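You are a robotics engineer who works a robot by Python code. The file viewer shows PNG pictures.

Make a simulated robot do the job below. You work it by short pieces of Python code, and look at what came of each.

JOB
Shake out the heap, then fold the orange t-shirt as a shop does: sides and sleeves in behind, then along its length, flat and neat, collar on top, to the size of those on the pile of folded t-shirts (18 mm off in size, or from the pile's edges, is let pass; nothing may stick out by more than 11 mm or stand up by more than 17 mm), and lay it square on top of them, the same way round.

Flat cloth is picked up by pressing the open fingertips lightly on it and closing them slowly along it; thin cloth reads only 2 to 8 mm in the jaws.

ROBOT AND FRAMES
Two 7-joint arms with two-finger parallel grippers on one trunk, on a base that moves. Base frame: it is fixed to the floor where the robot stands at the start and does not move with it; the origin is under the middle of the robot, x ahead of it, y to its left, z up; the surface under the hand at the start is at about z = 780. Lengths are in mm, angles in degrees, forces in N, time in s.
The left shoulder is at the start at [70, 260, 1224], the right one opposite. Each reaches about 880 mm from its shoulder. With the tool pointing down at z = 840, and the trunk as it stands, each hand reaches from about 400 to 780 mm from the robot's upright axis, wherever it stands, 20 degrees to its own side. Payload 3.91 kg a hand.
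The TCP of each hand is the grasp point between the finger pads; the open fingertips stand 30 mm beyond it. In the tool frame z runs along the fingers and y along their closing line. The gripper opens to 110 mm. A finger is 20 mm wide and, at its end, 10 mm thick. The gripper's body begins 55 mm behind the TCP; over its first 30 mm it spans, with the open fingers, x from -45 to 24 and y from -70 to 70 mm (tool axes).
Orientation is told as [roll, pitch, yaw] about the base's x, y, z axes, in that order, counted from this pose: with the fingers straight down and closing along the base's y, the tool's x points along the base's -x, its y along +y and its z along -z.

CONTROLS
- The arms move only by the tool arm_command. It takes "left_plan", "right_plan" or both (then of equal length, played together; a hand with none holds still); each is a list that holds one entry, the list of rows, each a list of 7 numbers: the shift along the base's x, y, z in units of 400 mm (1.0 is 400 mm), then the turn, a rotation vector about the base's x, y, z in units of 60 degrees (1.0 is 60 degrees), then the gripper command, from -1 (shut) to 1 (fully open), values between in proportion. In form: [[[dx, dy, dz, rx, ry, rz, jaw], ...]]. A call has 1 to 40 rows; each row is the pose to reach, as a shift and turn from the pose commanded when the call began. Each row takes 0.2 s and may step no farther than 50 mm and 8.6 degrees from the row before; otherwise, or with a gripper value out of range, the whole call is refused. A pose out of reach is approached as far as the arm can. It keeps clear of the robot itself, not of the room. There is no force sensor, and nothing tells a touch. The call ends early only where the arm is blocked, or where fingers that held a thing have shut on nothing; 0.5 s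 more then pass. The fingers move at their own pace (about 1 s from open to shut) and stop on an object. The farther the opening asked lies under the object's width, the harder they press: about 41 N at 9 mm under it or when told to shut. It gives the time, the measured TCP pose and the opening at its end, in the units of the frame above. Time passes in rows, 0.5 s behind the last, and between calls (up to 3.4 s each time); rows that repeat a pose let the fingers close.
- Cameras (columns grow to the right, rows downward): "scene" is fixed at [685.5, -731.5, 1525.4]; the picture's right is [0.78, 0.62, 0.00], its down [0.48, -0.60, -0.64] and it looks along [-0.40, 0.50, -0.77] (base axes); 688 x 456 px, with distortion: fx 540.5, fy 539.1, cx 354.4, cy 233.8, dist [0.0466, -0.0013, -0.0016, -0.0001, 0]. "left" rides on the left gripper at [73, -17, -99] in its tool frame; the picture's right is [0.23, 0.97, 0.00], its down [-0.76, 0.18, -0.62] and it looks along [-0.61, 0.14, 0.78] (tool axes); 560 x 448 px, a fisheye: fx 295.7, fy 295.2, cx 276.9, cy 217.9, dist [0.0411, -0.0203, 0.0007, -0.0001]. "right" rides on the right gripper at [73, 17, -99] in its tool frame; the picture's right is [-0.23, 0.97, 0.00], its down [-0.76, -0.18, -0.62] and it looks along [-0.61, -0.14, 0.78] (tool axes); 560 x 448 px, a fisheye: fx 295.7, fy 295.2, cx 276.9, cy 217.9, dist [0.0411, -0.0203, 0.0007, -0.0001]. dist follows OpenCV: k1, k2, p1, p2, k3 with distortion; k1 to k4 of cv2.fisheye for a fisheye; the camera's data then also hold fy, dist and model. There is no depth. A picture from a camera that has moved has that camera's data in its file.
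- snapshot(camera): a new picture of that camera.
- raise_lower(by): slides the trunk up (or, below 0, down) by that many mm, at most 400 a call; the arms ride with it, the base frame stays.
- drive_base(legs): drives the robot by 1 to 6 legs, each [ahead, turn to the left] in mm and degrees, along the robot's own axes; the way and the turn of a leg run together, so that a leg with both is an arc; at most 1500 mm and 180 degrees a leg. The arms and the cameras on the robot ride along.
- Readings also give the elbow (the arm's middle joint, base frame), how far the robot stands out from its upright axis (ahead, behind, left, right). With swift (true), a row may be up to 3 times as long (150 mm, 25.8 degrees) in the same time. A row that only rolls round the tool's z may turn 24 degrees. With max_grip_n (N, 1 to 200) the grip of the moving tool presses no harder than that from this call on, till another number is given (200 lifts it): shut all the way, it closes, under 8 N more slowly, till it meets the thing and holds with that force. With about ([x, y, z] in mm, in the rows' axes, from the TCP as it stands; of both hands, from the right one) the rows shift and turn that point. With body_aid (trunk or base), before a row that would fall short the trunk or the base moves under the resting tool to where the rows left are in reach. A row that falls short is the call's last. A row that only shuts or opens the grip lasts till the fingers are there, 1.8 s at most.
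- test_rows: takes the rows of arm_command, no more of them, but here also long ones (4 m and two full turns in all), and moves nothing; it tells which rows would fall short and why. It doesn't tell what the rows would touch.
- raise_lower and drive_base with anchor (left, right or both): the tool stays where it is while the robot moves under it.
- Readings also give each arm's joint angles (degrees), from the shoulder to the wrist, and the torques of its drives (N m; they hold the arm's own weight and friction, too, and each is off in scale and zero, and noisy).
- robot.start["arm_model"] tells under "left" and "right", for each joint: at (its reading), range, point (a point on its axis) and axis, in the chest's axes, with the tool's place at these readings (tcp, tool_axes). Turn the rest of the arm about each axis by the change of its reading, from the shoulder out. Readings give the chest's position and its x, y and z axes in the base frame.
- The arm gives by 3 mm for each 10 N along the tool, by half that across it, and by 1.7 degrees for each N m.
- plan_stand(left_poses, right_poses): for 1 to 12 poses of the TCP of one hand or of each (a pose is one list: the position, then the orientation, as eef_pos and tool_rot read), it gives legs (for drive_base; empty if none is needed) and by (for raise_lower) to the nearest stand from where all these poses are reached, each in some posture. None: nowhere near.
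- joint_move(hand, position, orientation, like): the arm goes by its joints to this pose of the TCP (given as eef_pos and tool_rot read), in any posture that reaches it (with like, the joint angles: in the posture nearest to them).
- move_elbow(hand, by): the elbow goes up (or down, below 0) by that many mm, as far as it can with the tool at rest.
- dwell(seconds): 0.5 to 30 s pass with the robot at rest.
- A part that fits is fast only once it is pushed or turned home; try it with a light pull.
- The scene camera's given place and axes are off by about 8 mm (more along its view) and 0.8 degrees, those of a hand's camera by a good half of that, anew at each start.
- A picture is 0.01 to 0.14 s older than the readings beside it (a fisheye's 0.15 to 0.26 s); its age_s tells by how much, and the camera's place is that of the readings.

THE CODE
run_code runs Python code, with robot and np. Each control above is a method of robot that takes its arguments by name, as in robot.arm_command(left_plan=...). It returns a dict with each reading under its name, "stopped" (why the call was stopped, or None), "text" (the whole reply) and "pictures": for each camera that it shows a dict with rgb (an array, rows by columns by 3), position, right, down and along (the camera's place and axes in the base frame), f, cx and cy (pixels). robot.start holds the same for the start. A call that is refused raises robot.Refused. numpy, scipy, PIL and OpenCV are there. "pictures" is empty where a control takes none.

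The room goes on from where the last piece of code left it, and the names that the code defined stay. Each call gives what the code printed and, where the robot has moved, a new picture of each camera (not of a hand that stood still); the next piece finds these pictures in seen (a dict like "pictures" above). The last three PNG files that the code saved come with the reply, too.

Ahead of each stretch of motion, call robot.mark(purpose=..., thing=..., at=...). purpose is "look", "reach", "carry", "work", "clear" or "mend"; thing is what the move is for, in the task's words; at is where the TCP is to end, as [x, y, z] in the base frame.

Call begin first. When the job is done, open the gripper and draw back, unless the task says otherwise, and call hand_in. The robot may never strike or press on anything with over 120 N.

Request:
begin()

```text
The code runs in /workdir/runs/start0.
clock: 0.0
left_eef_pos: [313.2, -49.6, 1054.0]
left_tool_rot: [0.1, 0.0, 0.1]
left_width: 110.0
left_joint angles: [124.4, -10.8, -101.7, 120.4, -56.9, 20.0, -136.2]
left_joint torques: [14.58, 7.78, 5.42, -3.57, 0.19, 0.38, -0.38]
left_elbow: [376.0, 159.0, 1426.0]
right_eef_pos: [333.5, -447.1, 1054.9]
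right_tool_rot: [0.1, 0.0, 0.0]
right_width: 110.0
right_joint angles: [-16.5, 120.3, 13.6, 136.1, -65.1, 16.2, 147.7]
right_joint torques: [6.38, 10.99, 8.31, -1.7, 0.02, -0.05, 0.01]
right_elbow: [155.0, -583.0, 1405.0]
trunk travel left (down, up): [-734.0, 206.0]
robot x, y, heading: [-0.4, 0.5, 0.0]
stands out: [460.0, 280.0, 330.0, 670.0]
chest position: [0.2, -0.3, 1224.2]
chest axes: [[1.0, 0.0, -0.0001], [0.0, 1.0, 0.0003], [0.0001, -0.0003, 1.0]]
at 0 s; pictures: scene, right, left
```

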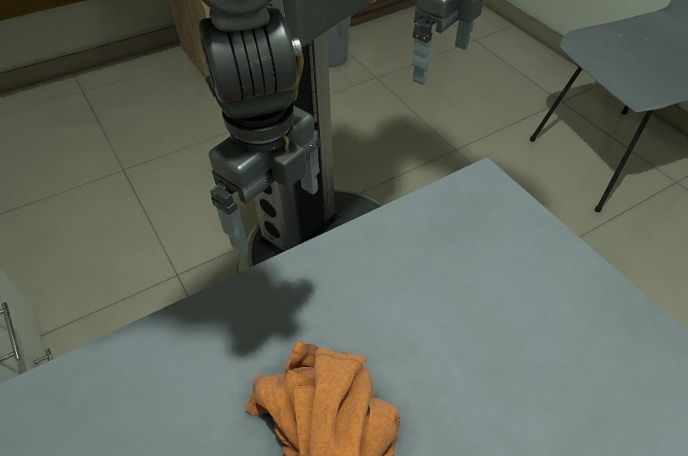

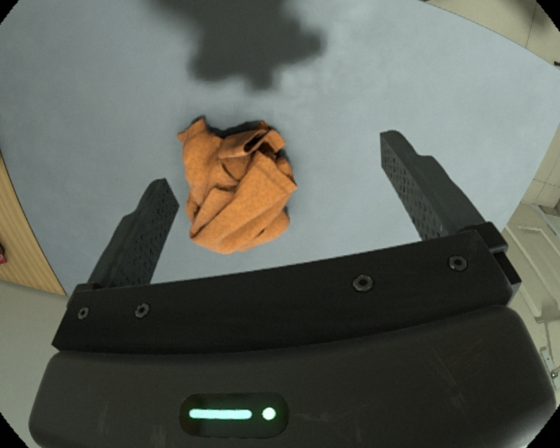

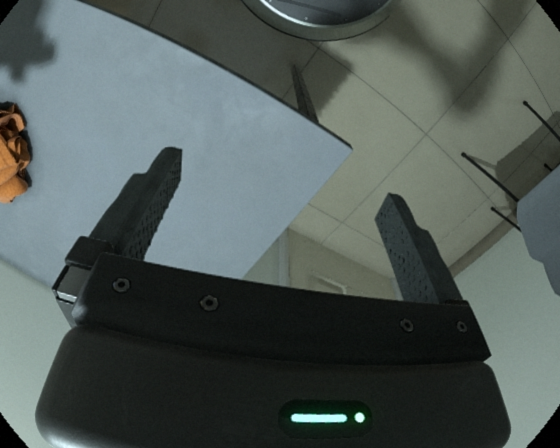

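```python
import cv2, json
from PIL import Image
s=robot.start
for k,v in s.items():
    if k not in('pictures','text'): print(k, v)
for k,p in s['pictures'].items():
    print(k,{a:b for a,b in p.items() if a!='rgb'})
print([m for m in dir(robot) if not m.startswith('_')])
```

```text
stopped None
clock 0.0
left_eef_pos [313.2, -49.6, 1054.0]
left_tool_rot [0.1, 0.0, 0.1]
left_width 110.0
left_joint angles [124.4, -10.8, -101.7, 120.4, -56.9, 20.0, -136.2]
left_joint torques [14.58, 7.78, 5.42, -3.57, 0.19, 0.38, -0.38]
left_elbow [376.0, 159.0, 1426.0]
right_eef_pos [333.5, -447.1, 1054.9]
right_tool_rot [0.1, 0.0, 0.0]
right_width 110.0
right_joint angles [-16.5, 120.3, 13.6, 136.1, -65.1, 16.2, 147.7]
right_joint torques [6.38, 10.99, 8.31, -1.7, 0.02, -0.05, 0.01]
right_elbow [155.0, -583.0, 1405.0]
trunk travel left (down, up) [-734.0, 206.0]
robot x, y, heading [-0.4, 0.5, 0.0]
stands out [460.0, 280.0, 330.0, 670.0]
chest position [0.2, -0.3, 1224.2]
chest axes [[1.0, 0.0, -0.0001], [0.0, 1.0, 0.0003], [0.0001, -0.0003, 1.0]]
arm_model {'left': {'at': [124.39, -10.83, -101.68, 120.4, -56.85, 20.03, -136.22], 'range': [[-66.0, 170.0], [-23.0, 147.0], [-147.0, 147.0], [2.0, 144.0], [-84.0, 84.0], [-115.0, 115.0], [-172.0, 172.0]], 'point': [[69.8, 188.1, 0.0], [69.8, 260.5, 0.0], [161.8, 239.2, 63.0], [375.4, 159.6, 201.6], [293.8, -31.0, 92.8], [313.0, -49.2, 20.0], [313.0, -49.2, -35.0]], 'axis': [[0.0, -1.0, 0.0003], [-0.565, 0.0002, 0.8251], [-0.8104, 0.1877, -0.555], [0.5846, 0.1987, -0.7866], [-0.6801, 0.6487, -0.3416], [0.6901, 0.7237, 0.0005], [0.0004, -0.001, 1.0]], 'slides': [False, False, False, False, False, False, False], 'tcp': [312.9, -49.0, -170.0], 'tool_axes': [[-1.0, -0.0025, 0.0004], [-0.0025, 1.0, 0.001], [-0.0004, 0.001, -1.0]]}, 'right': {'at':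 [-16.45, 120.32, 13.61, 136.12, -65.05, 16.16, 147.71], 'range': [[-66.0, 170.0], [-23.0, 147.0], [-147.0, 147.0], [2.0, 144.0], [-84.0, 84.0], [-115.0, 115.0], [-172.0, 172.0]], 'point': [[69.8, -187.5, 0.1], [69.8, -259.8, 0.2], [86.1, -357.8, 55.1], [154.6, -582.8, 180.9], [315.1, -435.2, 95.6], [333.3, -446.6, 21.1], [333.3, -446.6, -33.9]], 'axis': [[0.0, -1.0, 0.0003], [-0.9591, 0.0001, 0.2831], [0.1429, -0.8631, 0.4843], [0.0119, 0.4908, 0.8712], [0.8124, -0.5127, 0.2777], [0.5336, 0.8457, 0.0003], [-0.0004, 0.0006, -1.0]], 'slides': [False, False, False, False, False, False, False], 'tcp': [333.2, -446.5, -168.9], 'tool_axes': [[-1.0, -0.0007, 0.0004], [-0.0007, 1.0, 0.0006], [-0.0004, 0.0006, -1.0]]}}
scene {'position': array([ 685.5, -731.5, 1525.4]), 'right': array([0.783, 0.622, 0.   ]), 'down': array([ 0.4777, -0.6013, -0.6405]), 'along': array([-0.3984,  0.5015, -0.7679]), 'f': 540.5, 'cx': 354.4, 'cy': 233.8, 'fy': 539.1, 'dist': array([ 0.0466, -0.0013, -0.0016, -0.0001,  0.    ]), 'model': 'radial', 'age_s': 0.097}
right {'position': array([ 261.4, -430.3, 1153.7]), 'right': array([0.2265, 0.974 , 0.002 ]), 'down': array([ 0.7624, -0.1787,  0.6219]), 'along': array([ 0.6061, -0.1394, -0.7831]), 'f': 295.7, 'cx': 276.9, 'cy': 217.9, 'fy': 295.2, 'dist': array([ 0.0411, -0.0203,  0.0007, -0.0001]), 'model': 'fisheye', 'age_s': 0.245}
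left {'position': array([ 240.3,  -66.1, 1153. ]), 'right': array([-0.2295,  0.9733,  0.003 ]), 'down': array([0.7621, 0.1778, 0.6226]), 'along': array([ 0.6055,  0.1451, -0.7825]), 'f': 295.7, 'cx': 276.9, 'cy': 217.9, 'fy': 295.2, 'dist': array([ 0.0411, -0.0203,  0.0007, -0.0001]), 'model': 'fisheye', 'age_s': 0.156}
['Refused', 'start']
at 0 s; pictures: none, as the robot has not moved
```

```python
from scipy.spatial.transform import Rotation as Rot
def Kd(p): return np.array([[p['f'],0,p['cx']],[0,p['fy'],p['cy']],[0,0,1.]]), np.array(p['dist'],float)
def Rc(p): return np.array([p['right'],p['down'],p['along']],float)
def rays(p,uv):
    uv=np.array(uv,float).reshape(-1,1,2);K,D=Kd(p)
    if p['model']=='fisheye':
        xy=np.stack([(uv[:,0,0]-p['cx'])/p['f'],(uv[:,0,1]-p['cy'])/p['fy']],1)
        td=np.linalg.norm(xy,axis=1)+1e-12;t=td.copy()
        for _ in range(20):
            f=t*(1+D[0]*t**2+D[1]*t**4+D[2]*t**6+D[3]*t**8)-td
            t-=f/(1+3*D[0]*t**2+5*D[1]*t**4+7*D[2]*t**6+9*D[3]*t**8)
        d=np.c_[xy/td[:,None]*np.sin(t)[:,None],np.cos(t)]
    else:
        xy=cv2.undistortPoints(uv,K,D).reshape(-1,2);d=np.c_[xy,np.ones(len(xy))]
    d=d@Rc(p);return d/np.linalg.norm(d,axis=1)[:,None]
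def onz(p,uv,z=780):
    d=rays(p,uv);o=np.array(p['position'],float);return o+d*((z-o[2])/d[:,2])[:,None]
def proj(p,X):
    X=np.array(X,float).reshape(-1,3);c=(X-p['position'])@Rc(p).T;K,D=Kd(p)
    if p['model']=='fisheye':
        r=np.linalg.norm(c[:,:2],axis=1)+1e-12;t=np.arctan2(r,c[:,2])
        td=t*(1+D[0]*t**2+D[1]*t**4+D[2]*t**6+D[3]*t**8)
        td=np.where(t>1.45,50,td)
        return np.c_[c[:,0]/r*td*p['f']+p['cx'],c[:,1]/r*td*p['fy']+p['cy']]
    x=c[:,0]/c[:,2];y=c[:,1]/c[:,2];r2=x*x+y*y;k=1+D[0]*r2+D[1]*r2**2+D[4]*r2**3
    xd=x*k+2*D[2]*x*y+D[3]*(r2+2*x*x);yd=y*k+D[2]*(r2+2*y*y)+2*D[3]*x*y
    out=np.c_[xd*p['f']+p['cx'],yd*p['fy']+p['cy']];out[(c[:,2]<=0)|(r2>3)]=-1e4
    return out
def tri(obs):
    A=np.zeros((3,3));b=np.zeros(3);L=[]
    for p,uv in obs:
        d=rays(p,uv)[0];M=np.eye(3)-np.outer(d,d);A+=M;b+=M@p['position'];L.append((M,p['position']))
    X=np.linalg.solve(A,b);return X,[round(float(np.linalg.norm(M@(X-o))),1) for M,o in L]
def top(p,xr,yr,z=780,s=1.0,grid=100,name=None,gamma=1.0):
    # picture: up = +x, left=+y
    xs=np.arange(xr[1],xr[0],-1/s);ys=np.arange(yr[1],yr[0],-1/s)
    Y,X=np.meshgrid(ys,xs);uv=proj(p,np.c_[X.ravel(),Y.ravel(),np.full(X.size,z)]).astype(np.float32)
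    im=cv2.remap(np.ascontiguousarray(p['rgb']),uv[:,0].reshape(X.shape),uv[:,1].reshape(X.shape),cv2.INTER_CUBIC)
    if gamma!=1: im=(255*(im/255.)**gamma).astype(np.uint8)
    if grid:
        ov=im.copy()
        for x in range(int(np.ceil(xr[0]/grid))*grid,int(xr[1])+1,grid):
            r=int(round((xr[1]-x)*s));cv2.line(ov,(0,r),(im.shape[1],r),(255,255,255),1)
        for y in range(int(np.ceil(yr[0]/grid))*grid,int(yr[1])+1,grid):
            c=int(round((yr[1]-y)*s));cv2.line(ov,(c,0),(c,im.shape[0]),(255,255,255),1)
        im=cv2.addWeighted(im,.75,ov,.25,0)
        for x in range(int(np.ceil(xr[0]/grid))*grid,int(xr[1])+1,grid):
            cv2.putText(im,str(x),(2,int((xr[1]-x)*s)-2),0,.4,(255,255,0),1)
        for y in range(int(np.ceil(yr[0]/grid))*grid,int(yr[1])+1,grid):
            cv2.putText(im,str(y),(int((yr[1]-y)*s)+2,12),0,.4,(255,255,0),1)
    if name: Image.fromarray(im).save(name)
    return im
def zoom(p,box,k,name,gamma=1.0):
    im=Image.fromarray((255*(p['rgb']/255.)**gamma).astype(np.uint8)).crop(box);im=im.resize((im.width*k,im.height*k),Image.BICUBIC);im.save(name)
P0=s['pictures']
print(tri([(P0['scene'],(487,157)),(P0['left'],(352,148))]))
print(onz(P0['scene'],[(487,157),(0,383),(687,333),(300,343),(366,357),(247,410),(400,415)]))
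top(P0['right'],(100,1500),(-1300,500),s=.55,name='a.png')
top(P0['left'],(100,1500),(-1300,500),s=.55,name='b.png')
top(P0['scene'],(100,1500),(-1300,500),s=.55,name='c.png')
```

```text
(array([383.39244057,  77.04735017, 782.55947902]), [1.6, 1.6])
[[ 382.98259457   81.70991497  780.        ]
 [  75.23722868 -779.81110926  780.        ]
 [ 821.88493699  -83.54945217  780.        ]
 [ 369.52746633 -467.90173819  780.        ]
 [ 463.20502291 -423.58000679  780.        ]
 [ 381.79931966 -591.71492165  780.        ]
 [ 554.4703793  -464.0826655   780.        ]]
at 0 s; pictures: a.png, b.png, c.png
```

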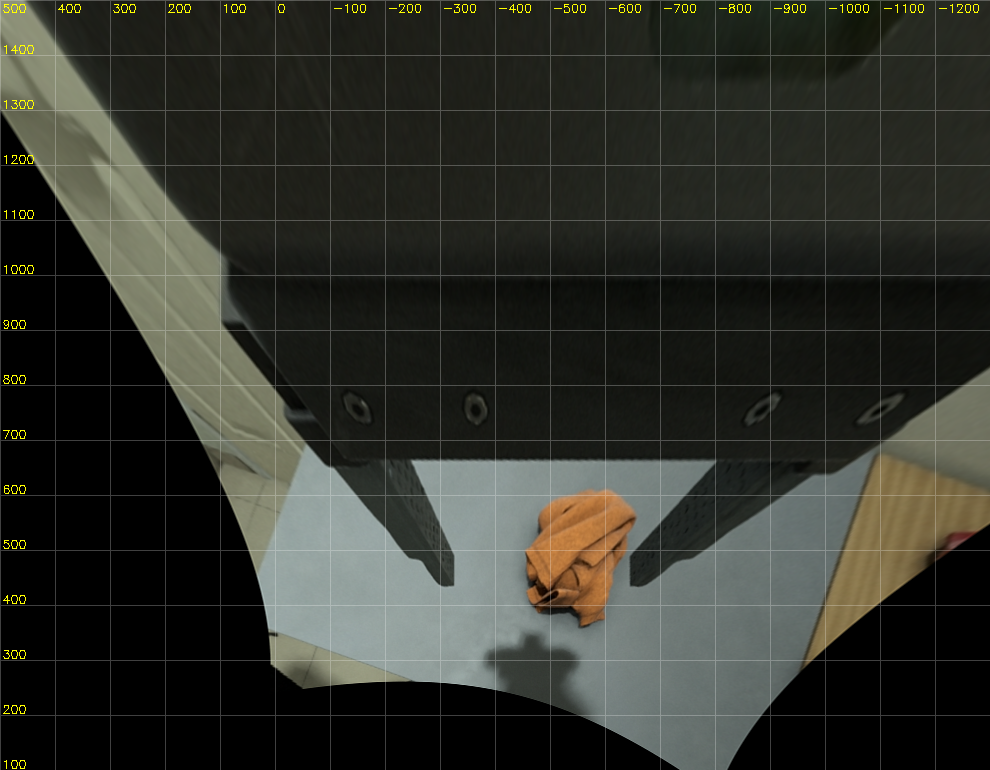

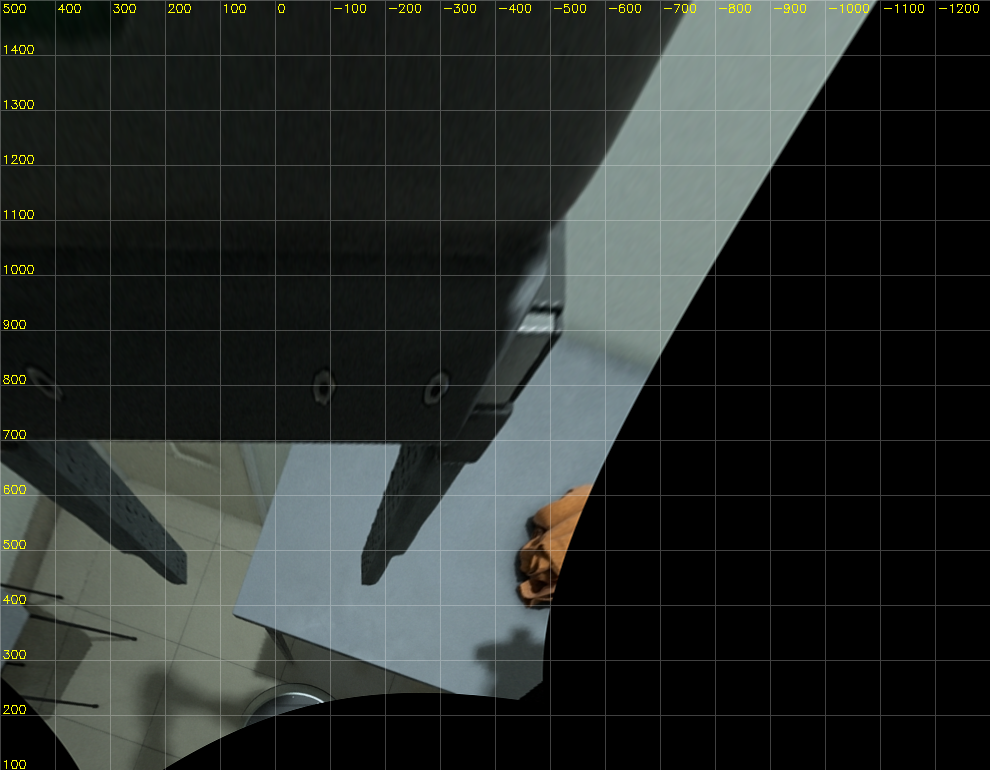

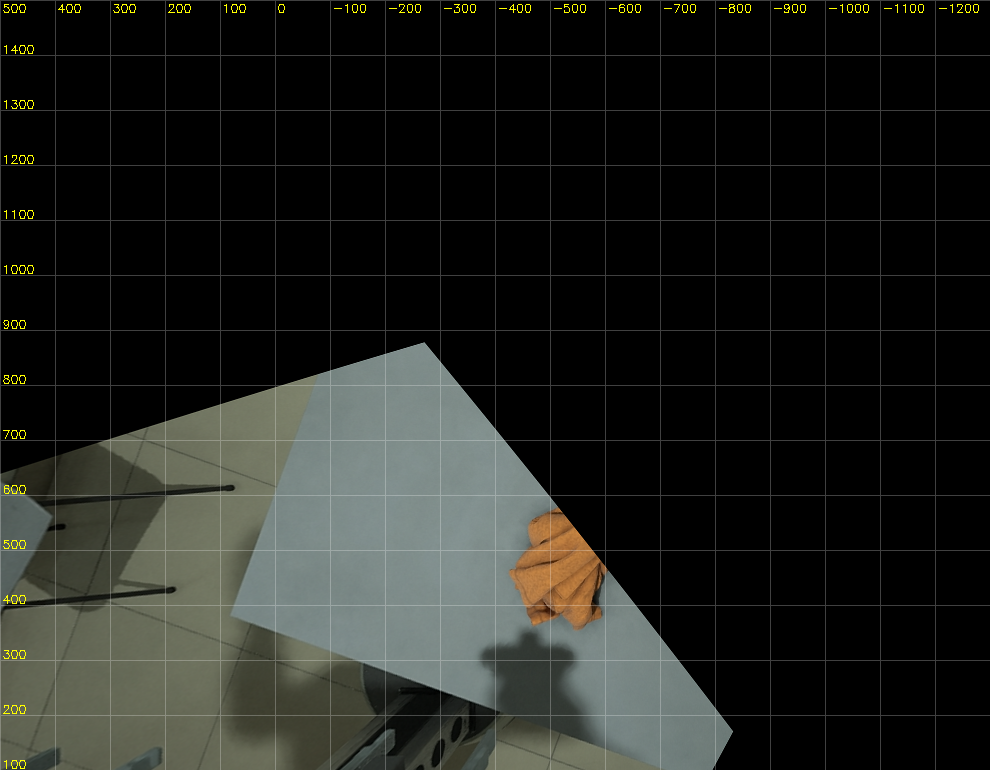

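```python
zoom(P0['right'],(150,90,330,270),5,'a.png')
zoom(P0['scene'],(220,320,430,456),5,'b.png')
zoom(P0['right'],(0,0,560,448),2,'c.png',0.8)
```

```text
at 0 s; pictures: a.png, b.png, c.png
```

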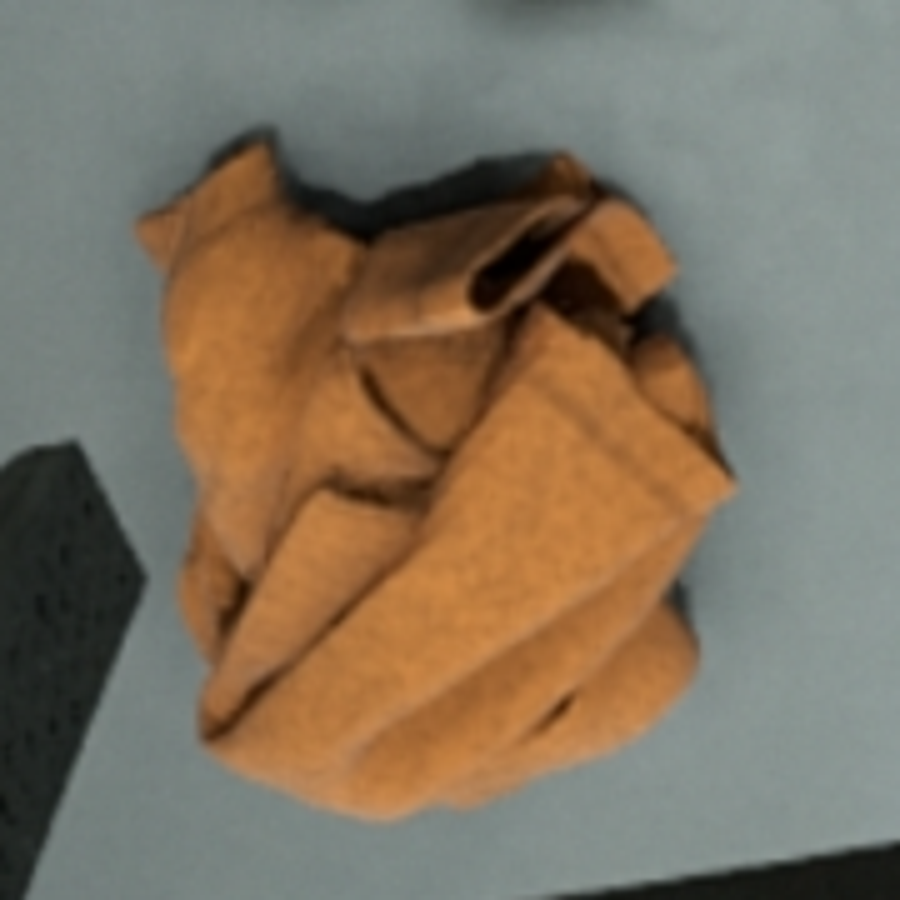

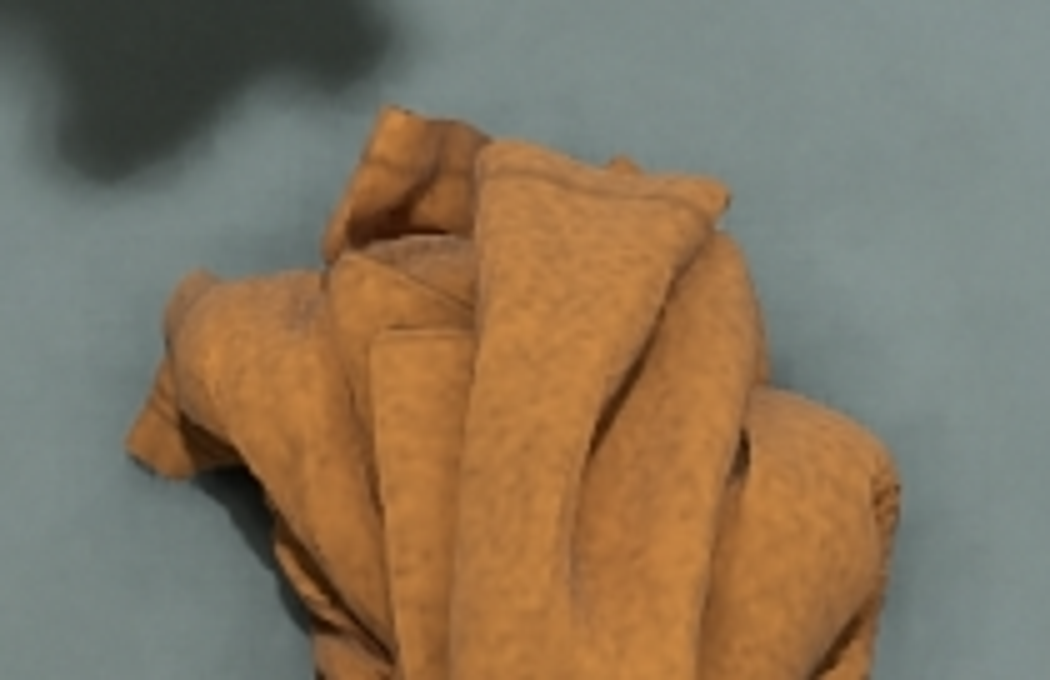

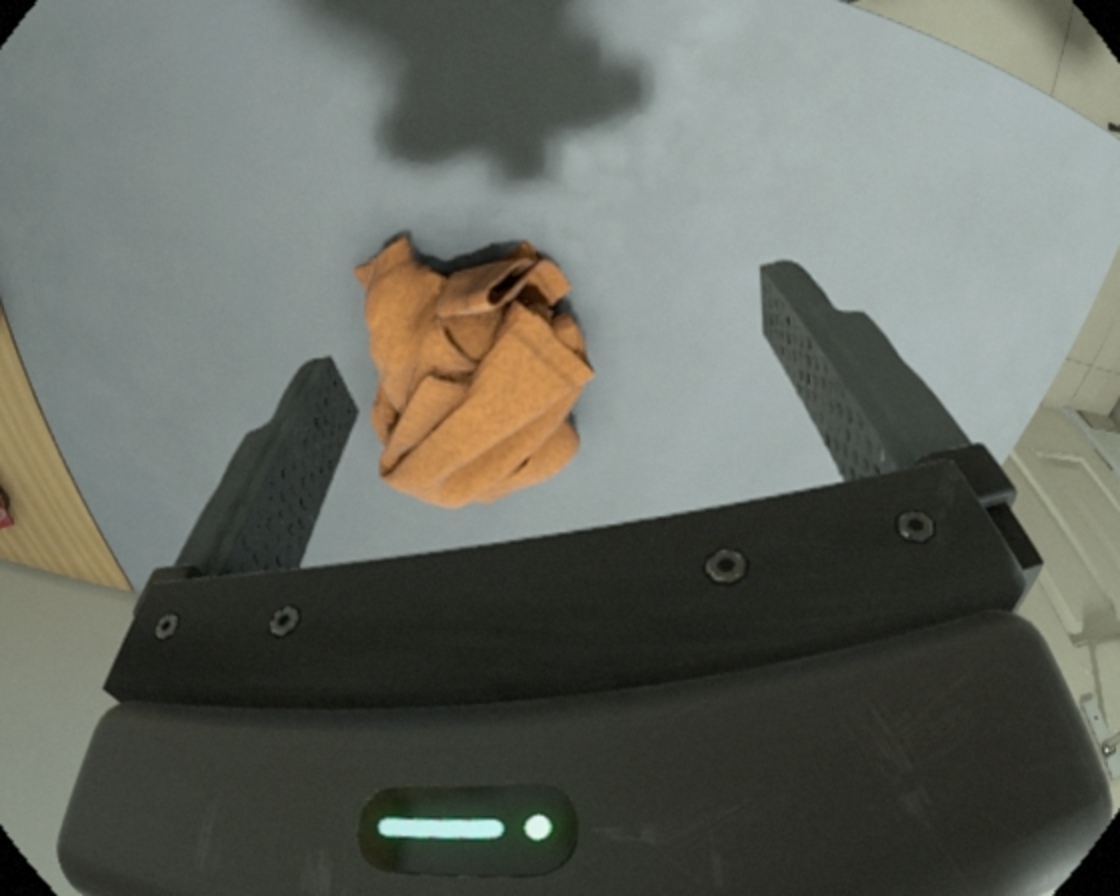

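```python
zoom(P0['scene'],(0,230,200,456),4,'a.png',0.7)
top(P0['scene'],(-1200,700),(-1200,900),z=0,s=.45,grid=200,name='b.png',gamma=.7)
zoom(P0['left'],(0,0,560,448),2,'c.png',0.8)
```

```text
at 0 s; pictures: a.png, b.png, c.png
```

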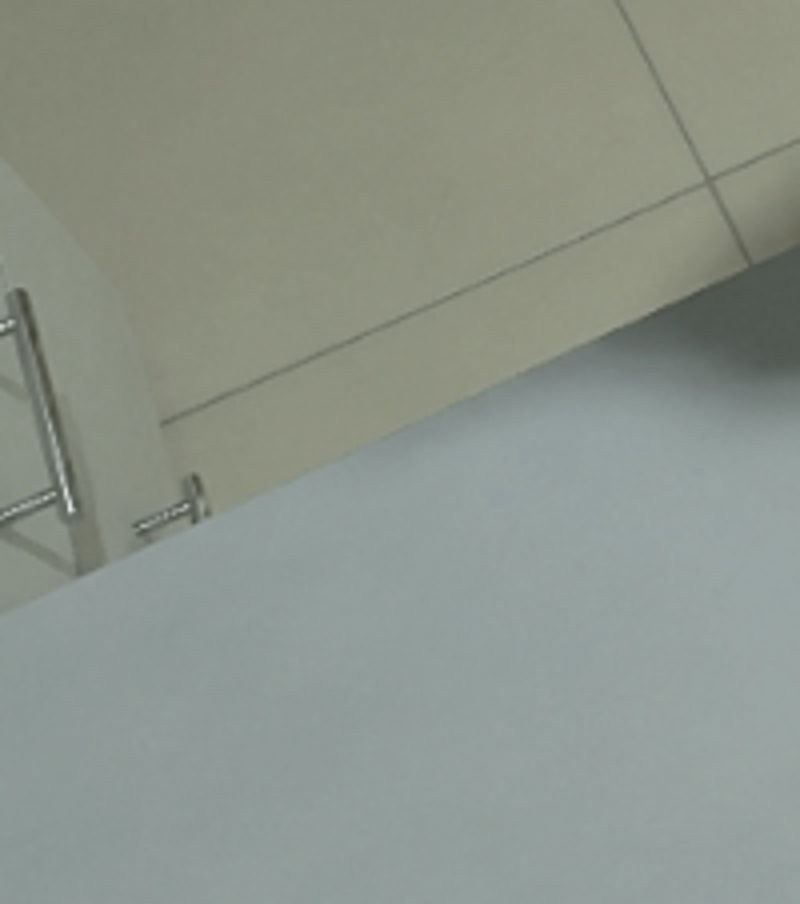

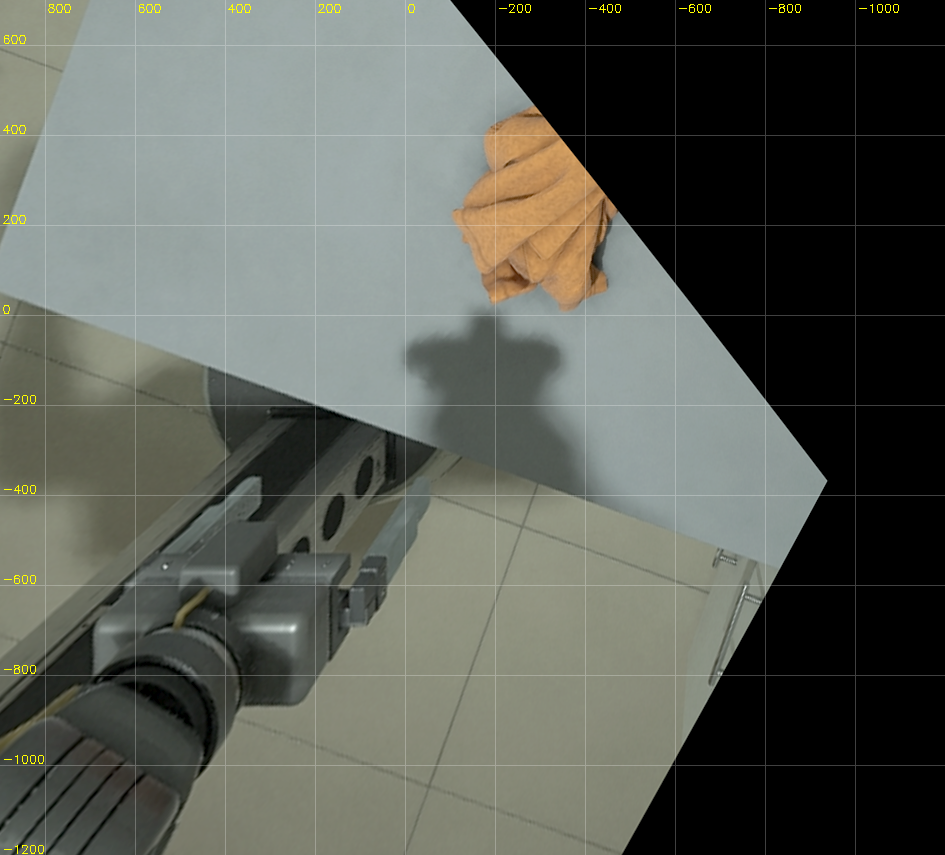

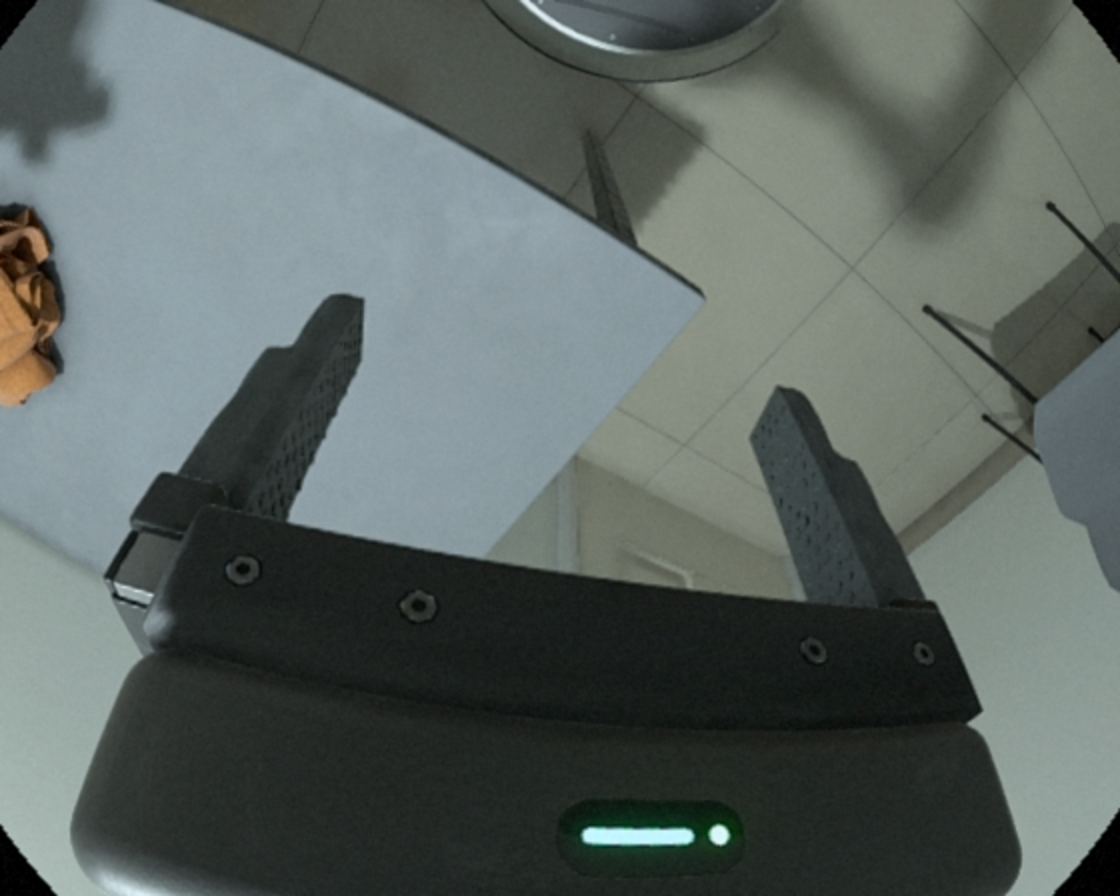

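```python
TH=np.radians(-19.7)
RT=Rot.from_euler('z',TH).as_matrix()   # table frame -> base
def B(p): return np.array(p,float)@RT.T
def T(p): return np.array(p,float)@RT
R0=np.diag([-1.,1,-1])
def Rb(rpy): return Rot.from_euler('xyz',rpy,degrees=True).as_matrix()@R0
def Rt(r=0,p=0,y=0): return Rb([r,p,y])      # orientation given in table frame
def rpy_of(R): return Rot.from_matrix(R@R0).as_euler('xyz',degrees=True)
def camT(p):
    q=dict(p)
    for k in('position','right','down','along'): q[k]=T(p[k])
    return q
cmd={};last=robot.start
def sync(r,hands=('left','right')):
    for h in hands:
        j=cmd[h][2] if h in cmd else r[h+'_width']
        cmd[h]=[T(r[h+'_eef_pos']),RT.T@Rb(r[h+'_tool_rot']),j]
sync(last)
def show(r=None,full=False):
    r=r or last
    for h in('left','right'):
        if h+'_eef_pos' in r:
            print(h,'pos',np.round(T(r[h+'_eef_pos']),1),'rpy',np.round(rpy_of(RT.T@Rb(r[h+'_tool_rot'])),1),'w',r[h+'_width'],'| cmd',np.round(cmd[h][0],1),'q',r.get(h+'_joint angles'),'elbow',np.round(T(r[h+'_elbow'])))
    b=r.get('robot x, y, heading')
    print('t',r.get('clock'),'stopped',r.get('stopped'),'base',np.round(T([b[0],b[1],0])[:2],1),round(b[2]-np.degrees(TH),1),'chest z',r['chest position'][2])
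    if full or r.get('stopped'): print(r['text'])
def torows(h,poses):
    p0,R0_,_=cmd[h];out=[]
    for p,R,w in poses:
        d=B(np.array(p)-p0)/400;rv=B(Rot.from_matrix(R@R0_.T).as_rotvec(degrees=True))/60
        out.append([float(x) for x in(*d,*rv,np.clip(w/55-1,-1,1))])
    return out
from scipy.interpolate import PchipInterpolator
def path(h,wps,start=None,ease=True):
    # wps: list of (n_rows,pos,R,width); None keeps the previous value
    p,R,w=start or cmd[h];ts=[0];Ps=[np.array(p,float)];Rs=[R];Ws=[w]
    for n,p_,R_,w_ in wps:
        ts.append(ts[-1]+n);Ps.append(Ps[-1] if p_ is None else np.array(p_,float));Rs.append(Rs[-1] if R_ is None else R_);Ws.append(Ws[-1] if w_ is None else w_)
    ts=np.array(ts,float);Ps=np.array(Ps);tt=np.arange(1,int(ts[-1])+1)
    if ease:
        te=np.r_[-1,ts,ts[-1]+1];f=lambda A:PchipInterpolator(te,np.concatenate([A[:1],A,A[-1:]]))(tt)
    else: f=lambda A:np.array([np.interp(tt,ts,a) for a in A.reshape(len(ts),-1).T]).T.reshape((len(tt),)+A.shape[1:])
    P=f(Ps);ang=np.r_[0,np.cumsum([Rot.from_matrix(b@a.T).magnitude() for a,b in zip(Rs[:-1],Rs[1:])])]
    A=f(ang);W=np.interp(tt,ts,Ws);out=[]
    for i,t in enumerate(tt):
        k=min(np.searchsorted(ts,t,'left')-1,len(ts)-2);da=ang[k+1]-ang[k];s=(A[i]-ang[k])/da if da>1e-9 else 0
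        R=Rot.from_rotvec(Rot.from_matrix(Rs[k+1]@Rs[k].T).as_rotvec()*s).as_matrix()@Rs[k]
        out.append((P[i],R,W[i]))
    return out
def steps(h,poses):
    a=[tuple(cmd[h])]+list(poses)
    return round(max(np.linalg.norm(x[0]-y[0]) for x,y in zip(a[:-1],a[1:])),1),round(max(np.degrees(Rot.from_matrix(x[1]@y[1].T).magnitude()) for x,y in zip(a[:-1],a[1:])),1)
def pad(L,R):
    if L and R:
        n=max(len(L),len(R));L=L+[L[-1]]*(n-len(L));R=R+[R[-1]]*(n-len(R))
    return L,R
def test(L=None,R=None,**kw):
    L,R=pad(L,R);a={}
    for h,x in(('left',L),('right',R)):
        if x:
            print(h,len(x),'max step',steps(h,x))
            if len(x)>40: x=[x[int(i)] for i in np.linspace(0,len(x)-1,40).round()]
            a[h+'_plan']=[torows(h,x)]
    r=robot.test_rows(**a,**kw);print(r['text']);return r
def run(L=None,R=None,**kw):
    global last
    L,R=pad(L,R);n=len(L or R)
    for i in range(0,n,40):
        a={}
        for h,x in(('left',L),('right',R)):
            if x: a[h+'_plan']=[torows(h,x[i:i+40])]
        r=robot.arm_command(**a,**kw);last=r
        bad=False
        for h,x in(('left',L),('right',R)):
            if x:
                e=x[i:i+40][-1];cmd[h]=[np.array(e[0],float),e[1],e[2]]
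                if np.linalg.norm(T(r[h+'_eef_pos'])-e[0])>12: bad=True
        if r['stopped'] or bad:
            print('!! off or stopped:',r['text']);sync(r,[h for h,x in(('left',L),('right',R)) if x]);r['bad']=True;break
    return r
def mark(purpose,thing,at): robot.mark(purpose=purpose,thing=thing,at=[float(x) for x in B(at)])
def snap(c):
    r=robot.snapshot(camera=c);return camT(r['pictures'][c])
show()
print(T(onz(P0['left'],[(352,148),(150,30),(80,0),(245,277),(2,260)])))
print(T(onz(P0['scene'],[(487,157),(0,383),(687,333)])))
print(T(onz(P0['right'],[(66,295),(2,155),(2,280),(4,255)])))
Lp=path('left',[(12,T([380,170,1130]),RT.T@Rb([0,-20,-10]),None)])
Rp=path('right',[(12,T([380,-400,1180]),RT.T@Rb([0,-35,-65]),None)])
test(Lp,Rp)
```

```text
left pos [ 311.6   58.9 1054. ] rpy [ 0.1  0.  19.8] w 110.0 | cmd [ 311.6   58.9 1054. ] q [124.4, -10.8, -101.7, 120.4, -56.9, 20.0, -136.2] elbow [ 300.  276. 1426.]
right pos [ 464.7 -308.5 1054.9] rpy [ 0.1  0.  19.7] w 110.0 | cmd [ 464.7 -308.5 1054.9] q [-16.5, 120.3, 13.6, 136.1, -65.1, 16.2, 147.7] elbow [ 342. -497. 1405.]
t 0.0 stopped None base [-0.5  0.3] 19.7 chest z 1224.2
[[ 334.8673572   201.36152222  780.        ]
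 [ 335.00550659 -107.97607349  780.        ]
 [ 334.88441358 -222.71673198  780.        ]
 [ 654.5838284   209.2177912   780.        ]
 [1015.37416718 -357.02481558  780.        ]]
[[ 333.02280706  206.02909485  780.        ]
 [ 333.70426207 -708.80707684  780.        ]
 [ 801.94458357  198.39416697  780.        ]]
[[ 1006.00347325  -802.59023721   780.        ]
 [  596.1803412   -802.02698411   780.        ]
 [ 1014.56441102 -1070.13939459   780.        ]
 [  888.37155278  -970.79299466   780.        ]]
left 12 max step (np.float64(29.9), np.float64(2.8))
right 12 max step (np.float64(17.5), np.float64(9.0))
left hand would fall short: row 10, 11, 12 (row 10: joint 3, 4 at its end (1 is at the shoulder); short by 10.0 mm and 2.0 degrees; the last pose is in reach with the trunk moved by -50.0 mm; with body_aid the robot looks for a place from which the rows are in reach)
right hand would fall short: row 5, 6, 7, 8, 9, 10, 11, 12 (row 5: joint 2, 7 at its end (1 is at the shoulder); short by 11.0 mm and 6.0 degrees; another posture of the arm reaches the last pose; with body_aid the robot looks for a place from which the rows are in reach)
at 0 s; pictures: scene
```

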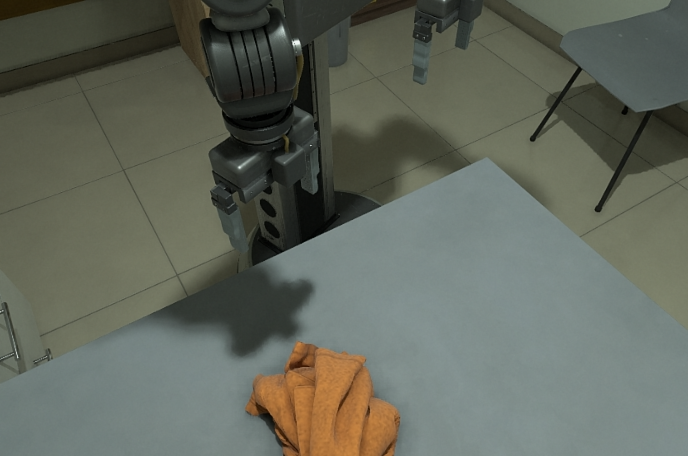

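```python
AM=robot.start['arm_model']
def rotm(a,t):
    K=np.array([[0,-a[2],a[1]],[a[2],0,-a[0]],[-a[1],a[0],0]]);return np.eye(3)+np.sin(t)*K+(1-np.cos(t))*K@K
for h in AM:
    m=AM[h];m['A']=np.array(m['axis']);m['A']/=np.linalg.norm(m['A'],axis=1)[:,None];m['P']=np.array(m['point']);m['lo'],m['hi']=np.array(m['range']).T
def fk(h,q,jac=False):
    m=AM[h];R=np.eye(3);t=np.zeros(3);ax=[];pt=[]
    for i in range(7):
        a=R@m['A'][i];p=R@m['P'][i]+t;ax.append(a);pt.append(p)
        Q=rotm(a,np.radians(q[i]-m['at'][i]));R=Q@R;t=Q@(t-p)+p
    x=R@np.array(m['tcp'])+t;Rr=R@np.array(m['tool_axes']).T
    if jac:
        ax=np.array(ax);pt=np.array(pt);return x,Rr,np.r_[np.cross(ax,x-pt).T,ax.T*200],pt
    return x,Rr,np.array(pt)
def ik(h,p,R,q0,it=80,cen=0.05):
    m=AM[h];q=np.array(q0,float);mid=(m['lo']+m['hi'])/2;hw=(m['hi']-m['lo'])/2
    for k in range(it):
        x,Rr,J,_=fk(h,q,True);e=np.r_[p-x,Rot.from_matrix(R@Rr.T).as_rotvec()*200]
        n=np.linalg.norm(e)
        if n>60:e*=60/n
        Ji=J.T@np.linalg.inv(J@J.T+25*np.eye(6));dq=Ji@e
        if k<it-8: dq+=(np.eye(7)-Ji@J)@(-cen*((q-mid)/hw)**5)
        q=np.clip(q+np.degrees(dq),m['lo'],m['hi'])
    x,Rr,pt=fk(h,q);err=np.linalg.norm(np.r_[p-x,Rot.from_matrix(R@Rr.T).as_rotvec()*200])
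    return q,err,np.min(np.minimum(q-m['lo'],m['hi']-q)),pt
rng=np.random.default_rng(0)
def sols(h,p,R,n=25):
    m=AM[h];out=[]
    for i in range(n):
        q,e,mg,pt=ik(h,np.array(p,float),R,rng.uniform(m['lo'],m['hi']),it=100,cen=.15)
        if e<2 and not any(np.abs(q-o[0]).max()<25 for o in out): out.append((q,mg,pt[3]))
    return sorted(out,key=lambda o:-o[1])
for h in AM: print(h,np.round(fk(h,np.zeros(7))[2]),np.round(fk(h,np.zeros(7))[0]),np.round(fk(h,np.zeros(7))[1],2))
for yaw in(0,90,180,-90):
  for p in([550,-150,-414],):
    print('right',p,yaw)
    for q,mg,el in sols('right',p,Rb([0,0,yaw])): print('   ',np.round(q),round(mg),np.round(el))
```

```text
left [[  70.  188.    0.]
 [  70.  260.   -0.]
 [  70.  260. -114.]
 [ 101.  260. -379.]
 [  70.  260. -611.]
 [  70.  260. -688.]
 [  70.  260. -743.]] [  70.  260. -878.] [[-1.  0.  0.]
 [ 0.  1. -0.]
 [-0. -0. -1.]]
right [[  70. -188.    0.]
 [  70. -260.    0.]
 [  70. -260. -113.]
 [ 101. -260. -378.]
 [  70. -260. -610.]
 [  70. -260. -688.]
 [  70. -260. -743.]] [  70. -260. -878.] [[-1. -0.  0.]
 [-0.  1. -0.]
 [-0. -0. -1.]]
right [550, -150, -414] 0
    [  79.   17. -101.   78.  -73.   -7.  151.] 11 [ 433. -339.  -78.]
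    [  27.   -3.  -18.   87.   13. -115.    5.] 0 [ 268. -230. -322.]
right [550, -150, -414] 90
    [  83.   16. -110.   80.  -67.   -3.   65.] 17 [ 438. -334.  -55.]
    [  28.   -2.  -21.   87.   20. -115.  -88.] 0 [ 271. -237. -321.]
right [550, -150, -414] 180
    [  83.   16. -110.   80.  -67.   -3.  -25.] 17 [ 438. -334.  -55.]
right [550, -150, -414] -90
    [  84.   15. -113.   80.  -65.   -2. -114.] 19 [ 439. -332.  -49.]
    [  26.   -8.   -6.   87.  -12. -115.  110.] 0 [ 261. -202. -323.]
    [  28.   -1.  -23.   87.   23. -115.   90.] 0 [ 273. -240. -320.]
at 0 s; pictures: none, as the robot has not moved
```

```python
Lp=path('left',[(10,T([450,150,1080]),RT.T@Rb([0,-20,-25]),None)])
Rp=path('right',[(10,T([450,-520,1130]),RT.T@Rb([-35,-20,0]),None)])
test(Lp,Rp);
```

```text
left 10 max step (np.float64(36.0), np.float64(4.7))
right 10 max step (np.float64(23.2), np.float64(6.0))
left hand would fall short: row 7, 8, 9, 10 (row 7: joint 7 at its end (1 is at the shoulder); short by 5.0 mm and 1.0 degrees; another posture of the arm reaches the last pose; with body_aid the robot looks for a place from which the rows are in reach)
at 0 s; pictures: scene
```

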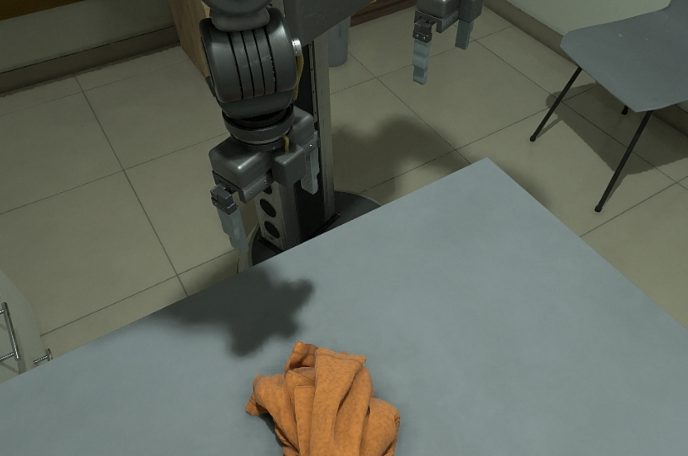

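```python
mark('look','pile of folded t-shirts',Rp[-1][0])
run(None,Rp);show()
```

```text
left pos [ 311.8   58.9 1053.8] rpy [ 0.1  0.  19.8] w 110.0 | cmd [ 311.6   58.9 1054. ] q [124.4, -10.9, -101.7, 120.3, -56.9, 20.1, -136.3] elbow [ 299.  276. 1426.]
right pos [ 599.3 -337.9 1130.2] rpy [-35.  -19.7  19.6] w 110.0 | cmd [ 599.  -337.9 1130. ] q [-27.6, 141.6, 17.1, 126.8, -71.1, -8.2, 160.0] elbow [ 387. -380. 1478.]
t 2.5 stopped None base [-0.5  0.3] 19.7 chest z 1224.2
at 2 s; pictures: scene, right
```

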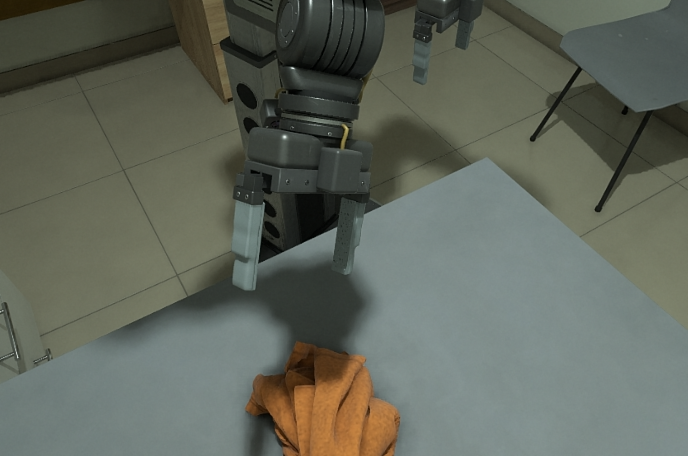

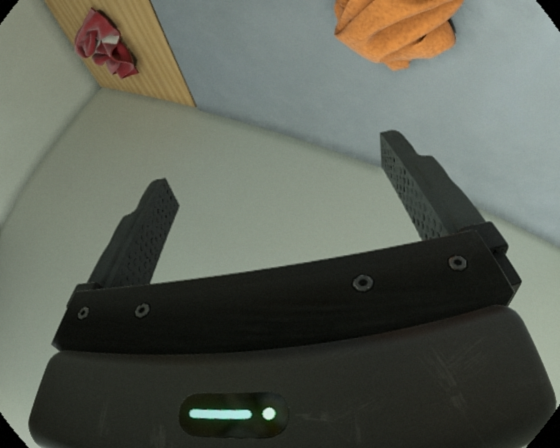

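```python
P1={k:camT(v) for k,v in seen.items()}
P0T={k:camT(v) for k,v in P0.items()}
print(tri([(P0T['right'],(6,262)),(P1['right'],(138,72))]))
print(tri([(P0T['right'],(66,295)),(P1['right'],(197,108))]))
top(P1['right'],(300,1200),(-1600,0),s=.6,name='a.png')
zoom(P1['right'],(0,0,280,224),4,'b.png',.8)
```

```text
(array([ 902.80703782, -965.03903832,  791.95915769]), [2.2, 2.2])
(array([1061.31864287, -847.91801093,  748.46140534]), [2.7, 2.7])
at 2 s; pictures: a.png, b.png
```

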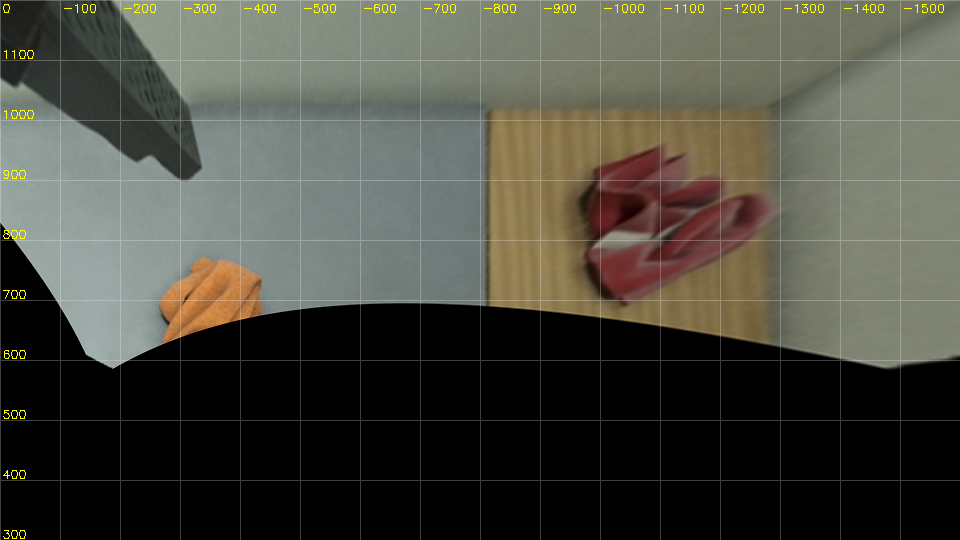

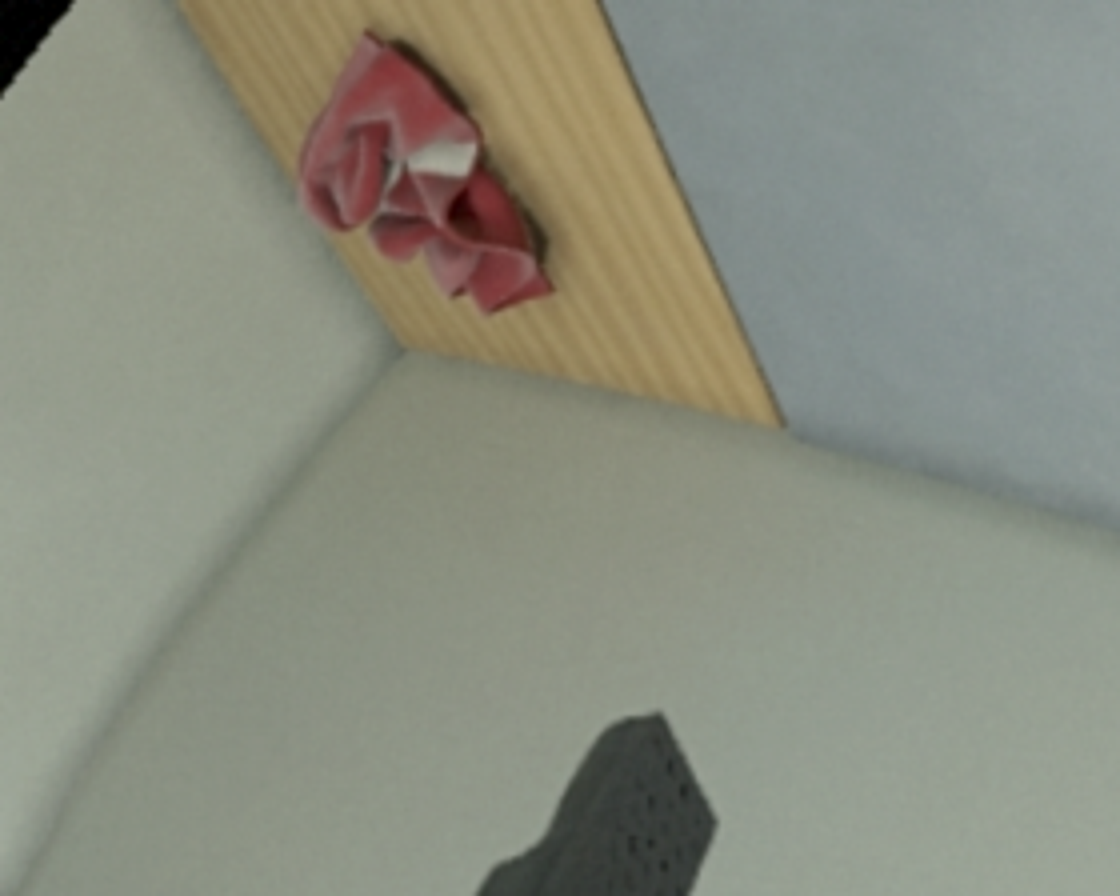

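```python
def drive(legs,**kw):
    global last
    last=robot.drive_base(legs=legs,**kw);sync(last);return last
c,s_=np.cos(np.radians(-60)),np.sin(np.radians(-60));p=cmd['right'][0]
mark('look','pile of folded t-shirts',[c*p[0]-s_*p[1],s_*p[0]+c*p[1],p[2]])
drive([[0,-60]]);show()
P2={k:camT(v) for k,v in last['pictures'].items()};print(P2.keys())
```

```text
left pos [ 206.5 -240.4 1053.6] rpy [  0.1   0.  -40.3] w 110.0 | cmd [ 206.5 -240.4 1053.6] q [124.4, -10.8, -101.7, 120.5, -56.9, 19.9, -136.1] elbow [ 389. -123. 1426.]
right pos [   6.  -687.5 1130.4] rpy [-35.  -19.8 -40.5] w 110.0 | cmd [   6.  -687.5 1130.4] q [-27.7, 141.7, 17.2, 126.8, -71.0, -8.2, 160.1] elbow [-136. -525. 1479.]
t 5.7 stopped None base [-0.3  3.5] -40.9 chest z 1224.2
dict_keys([])
at 6 s; pictures: scene, right, left
```

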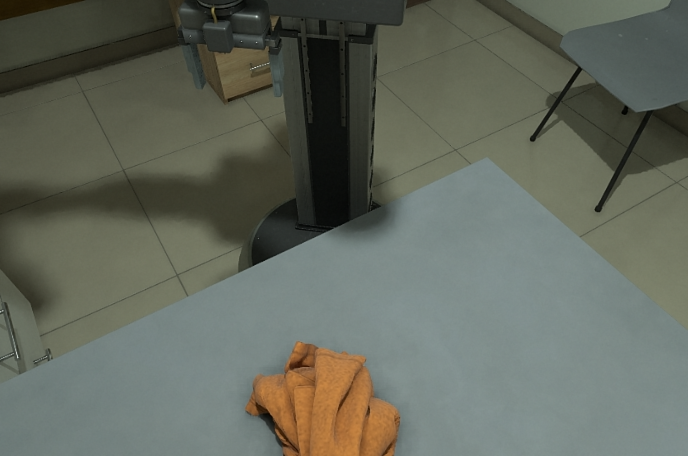

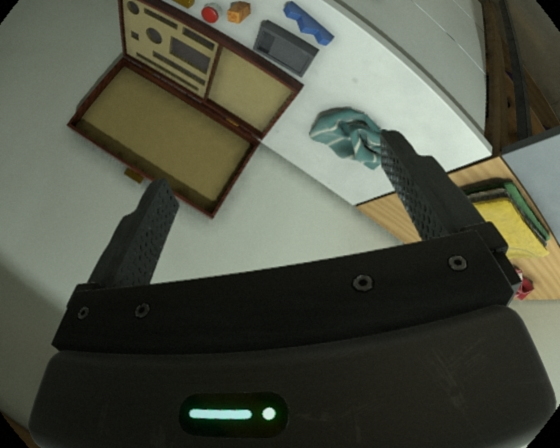

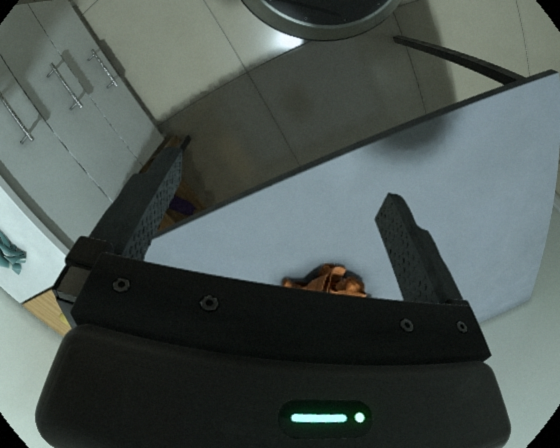

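```python
P2={k:camT(v) for k,v in seen.items()}
top(P2['right'],(-500,1100),(-1500,-400),s=.6,name='a.png')
top(P2['left'],(-500,1100),(-1400,300),s=.55,name='b.png')
zoom(P2['right'],(420,130,560,310),6,'c.png',.8)
```

```text
at 6 s; pictures: a.png, b.png, c.png
```

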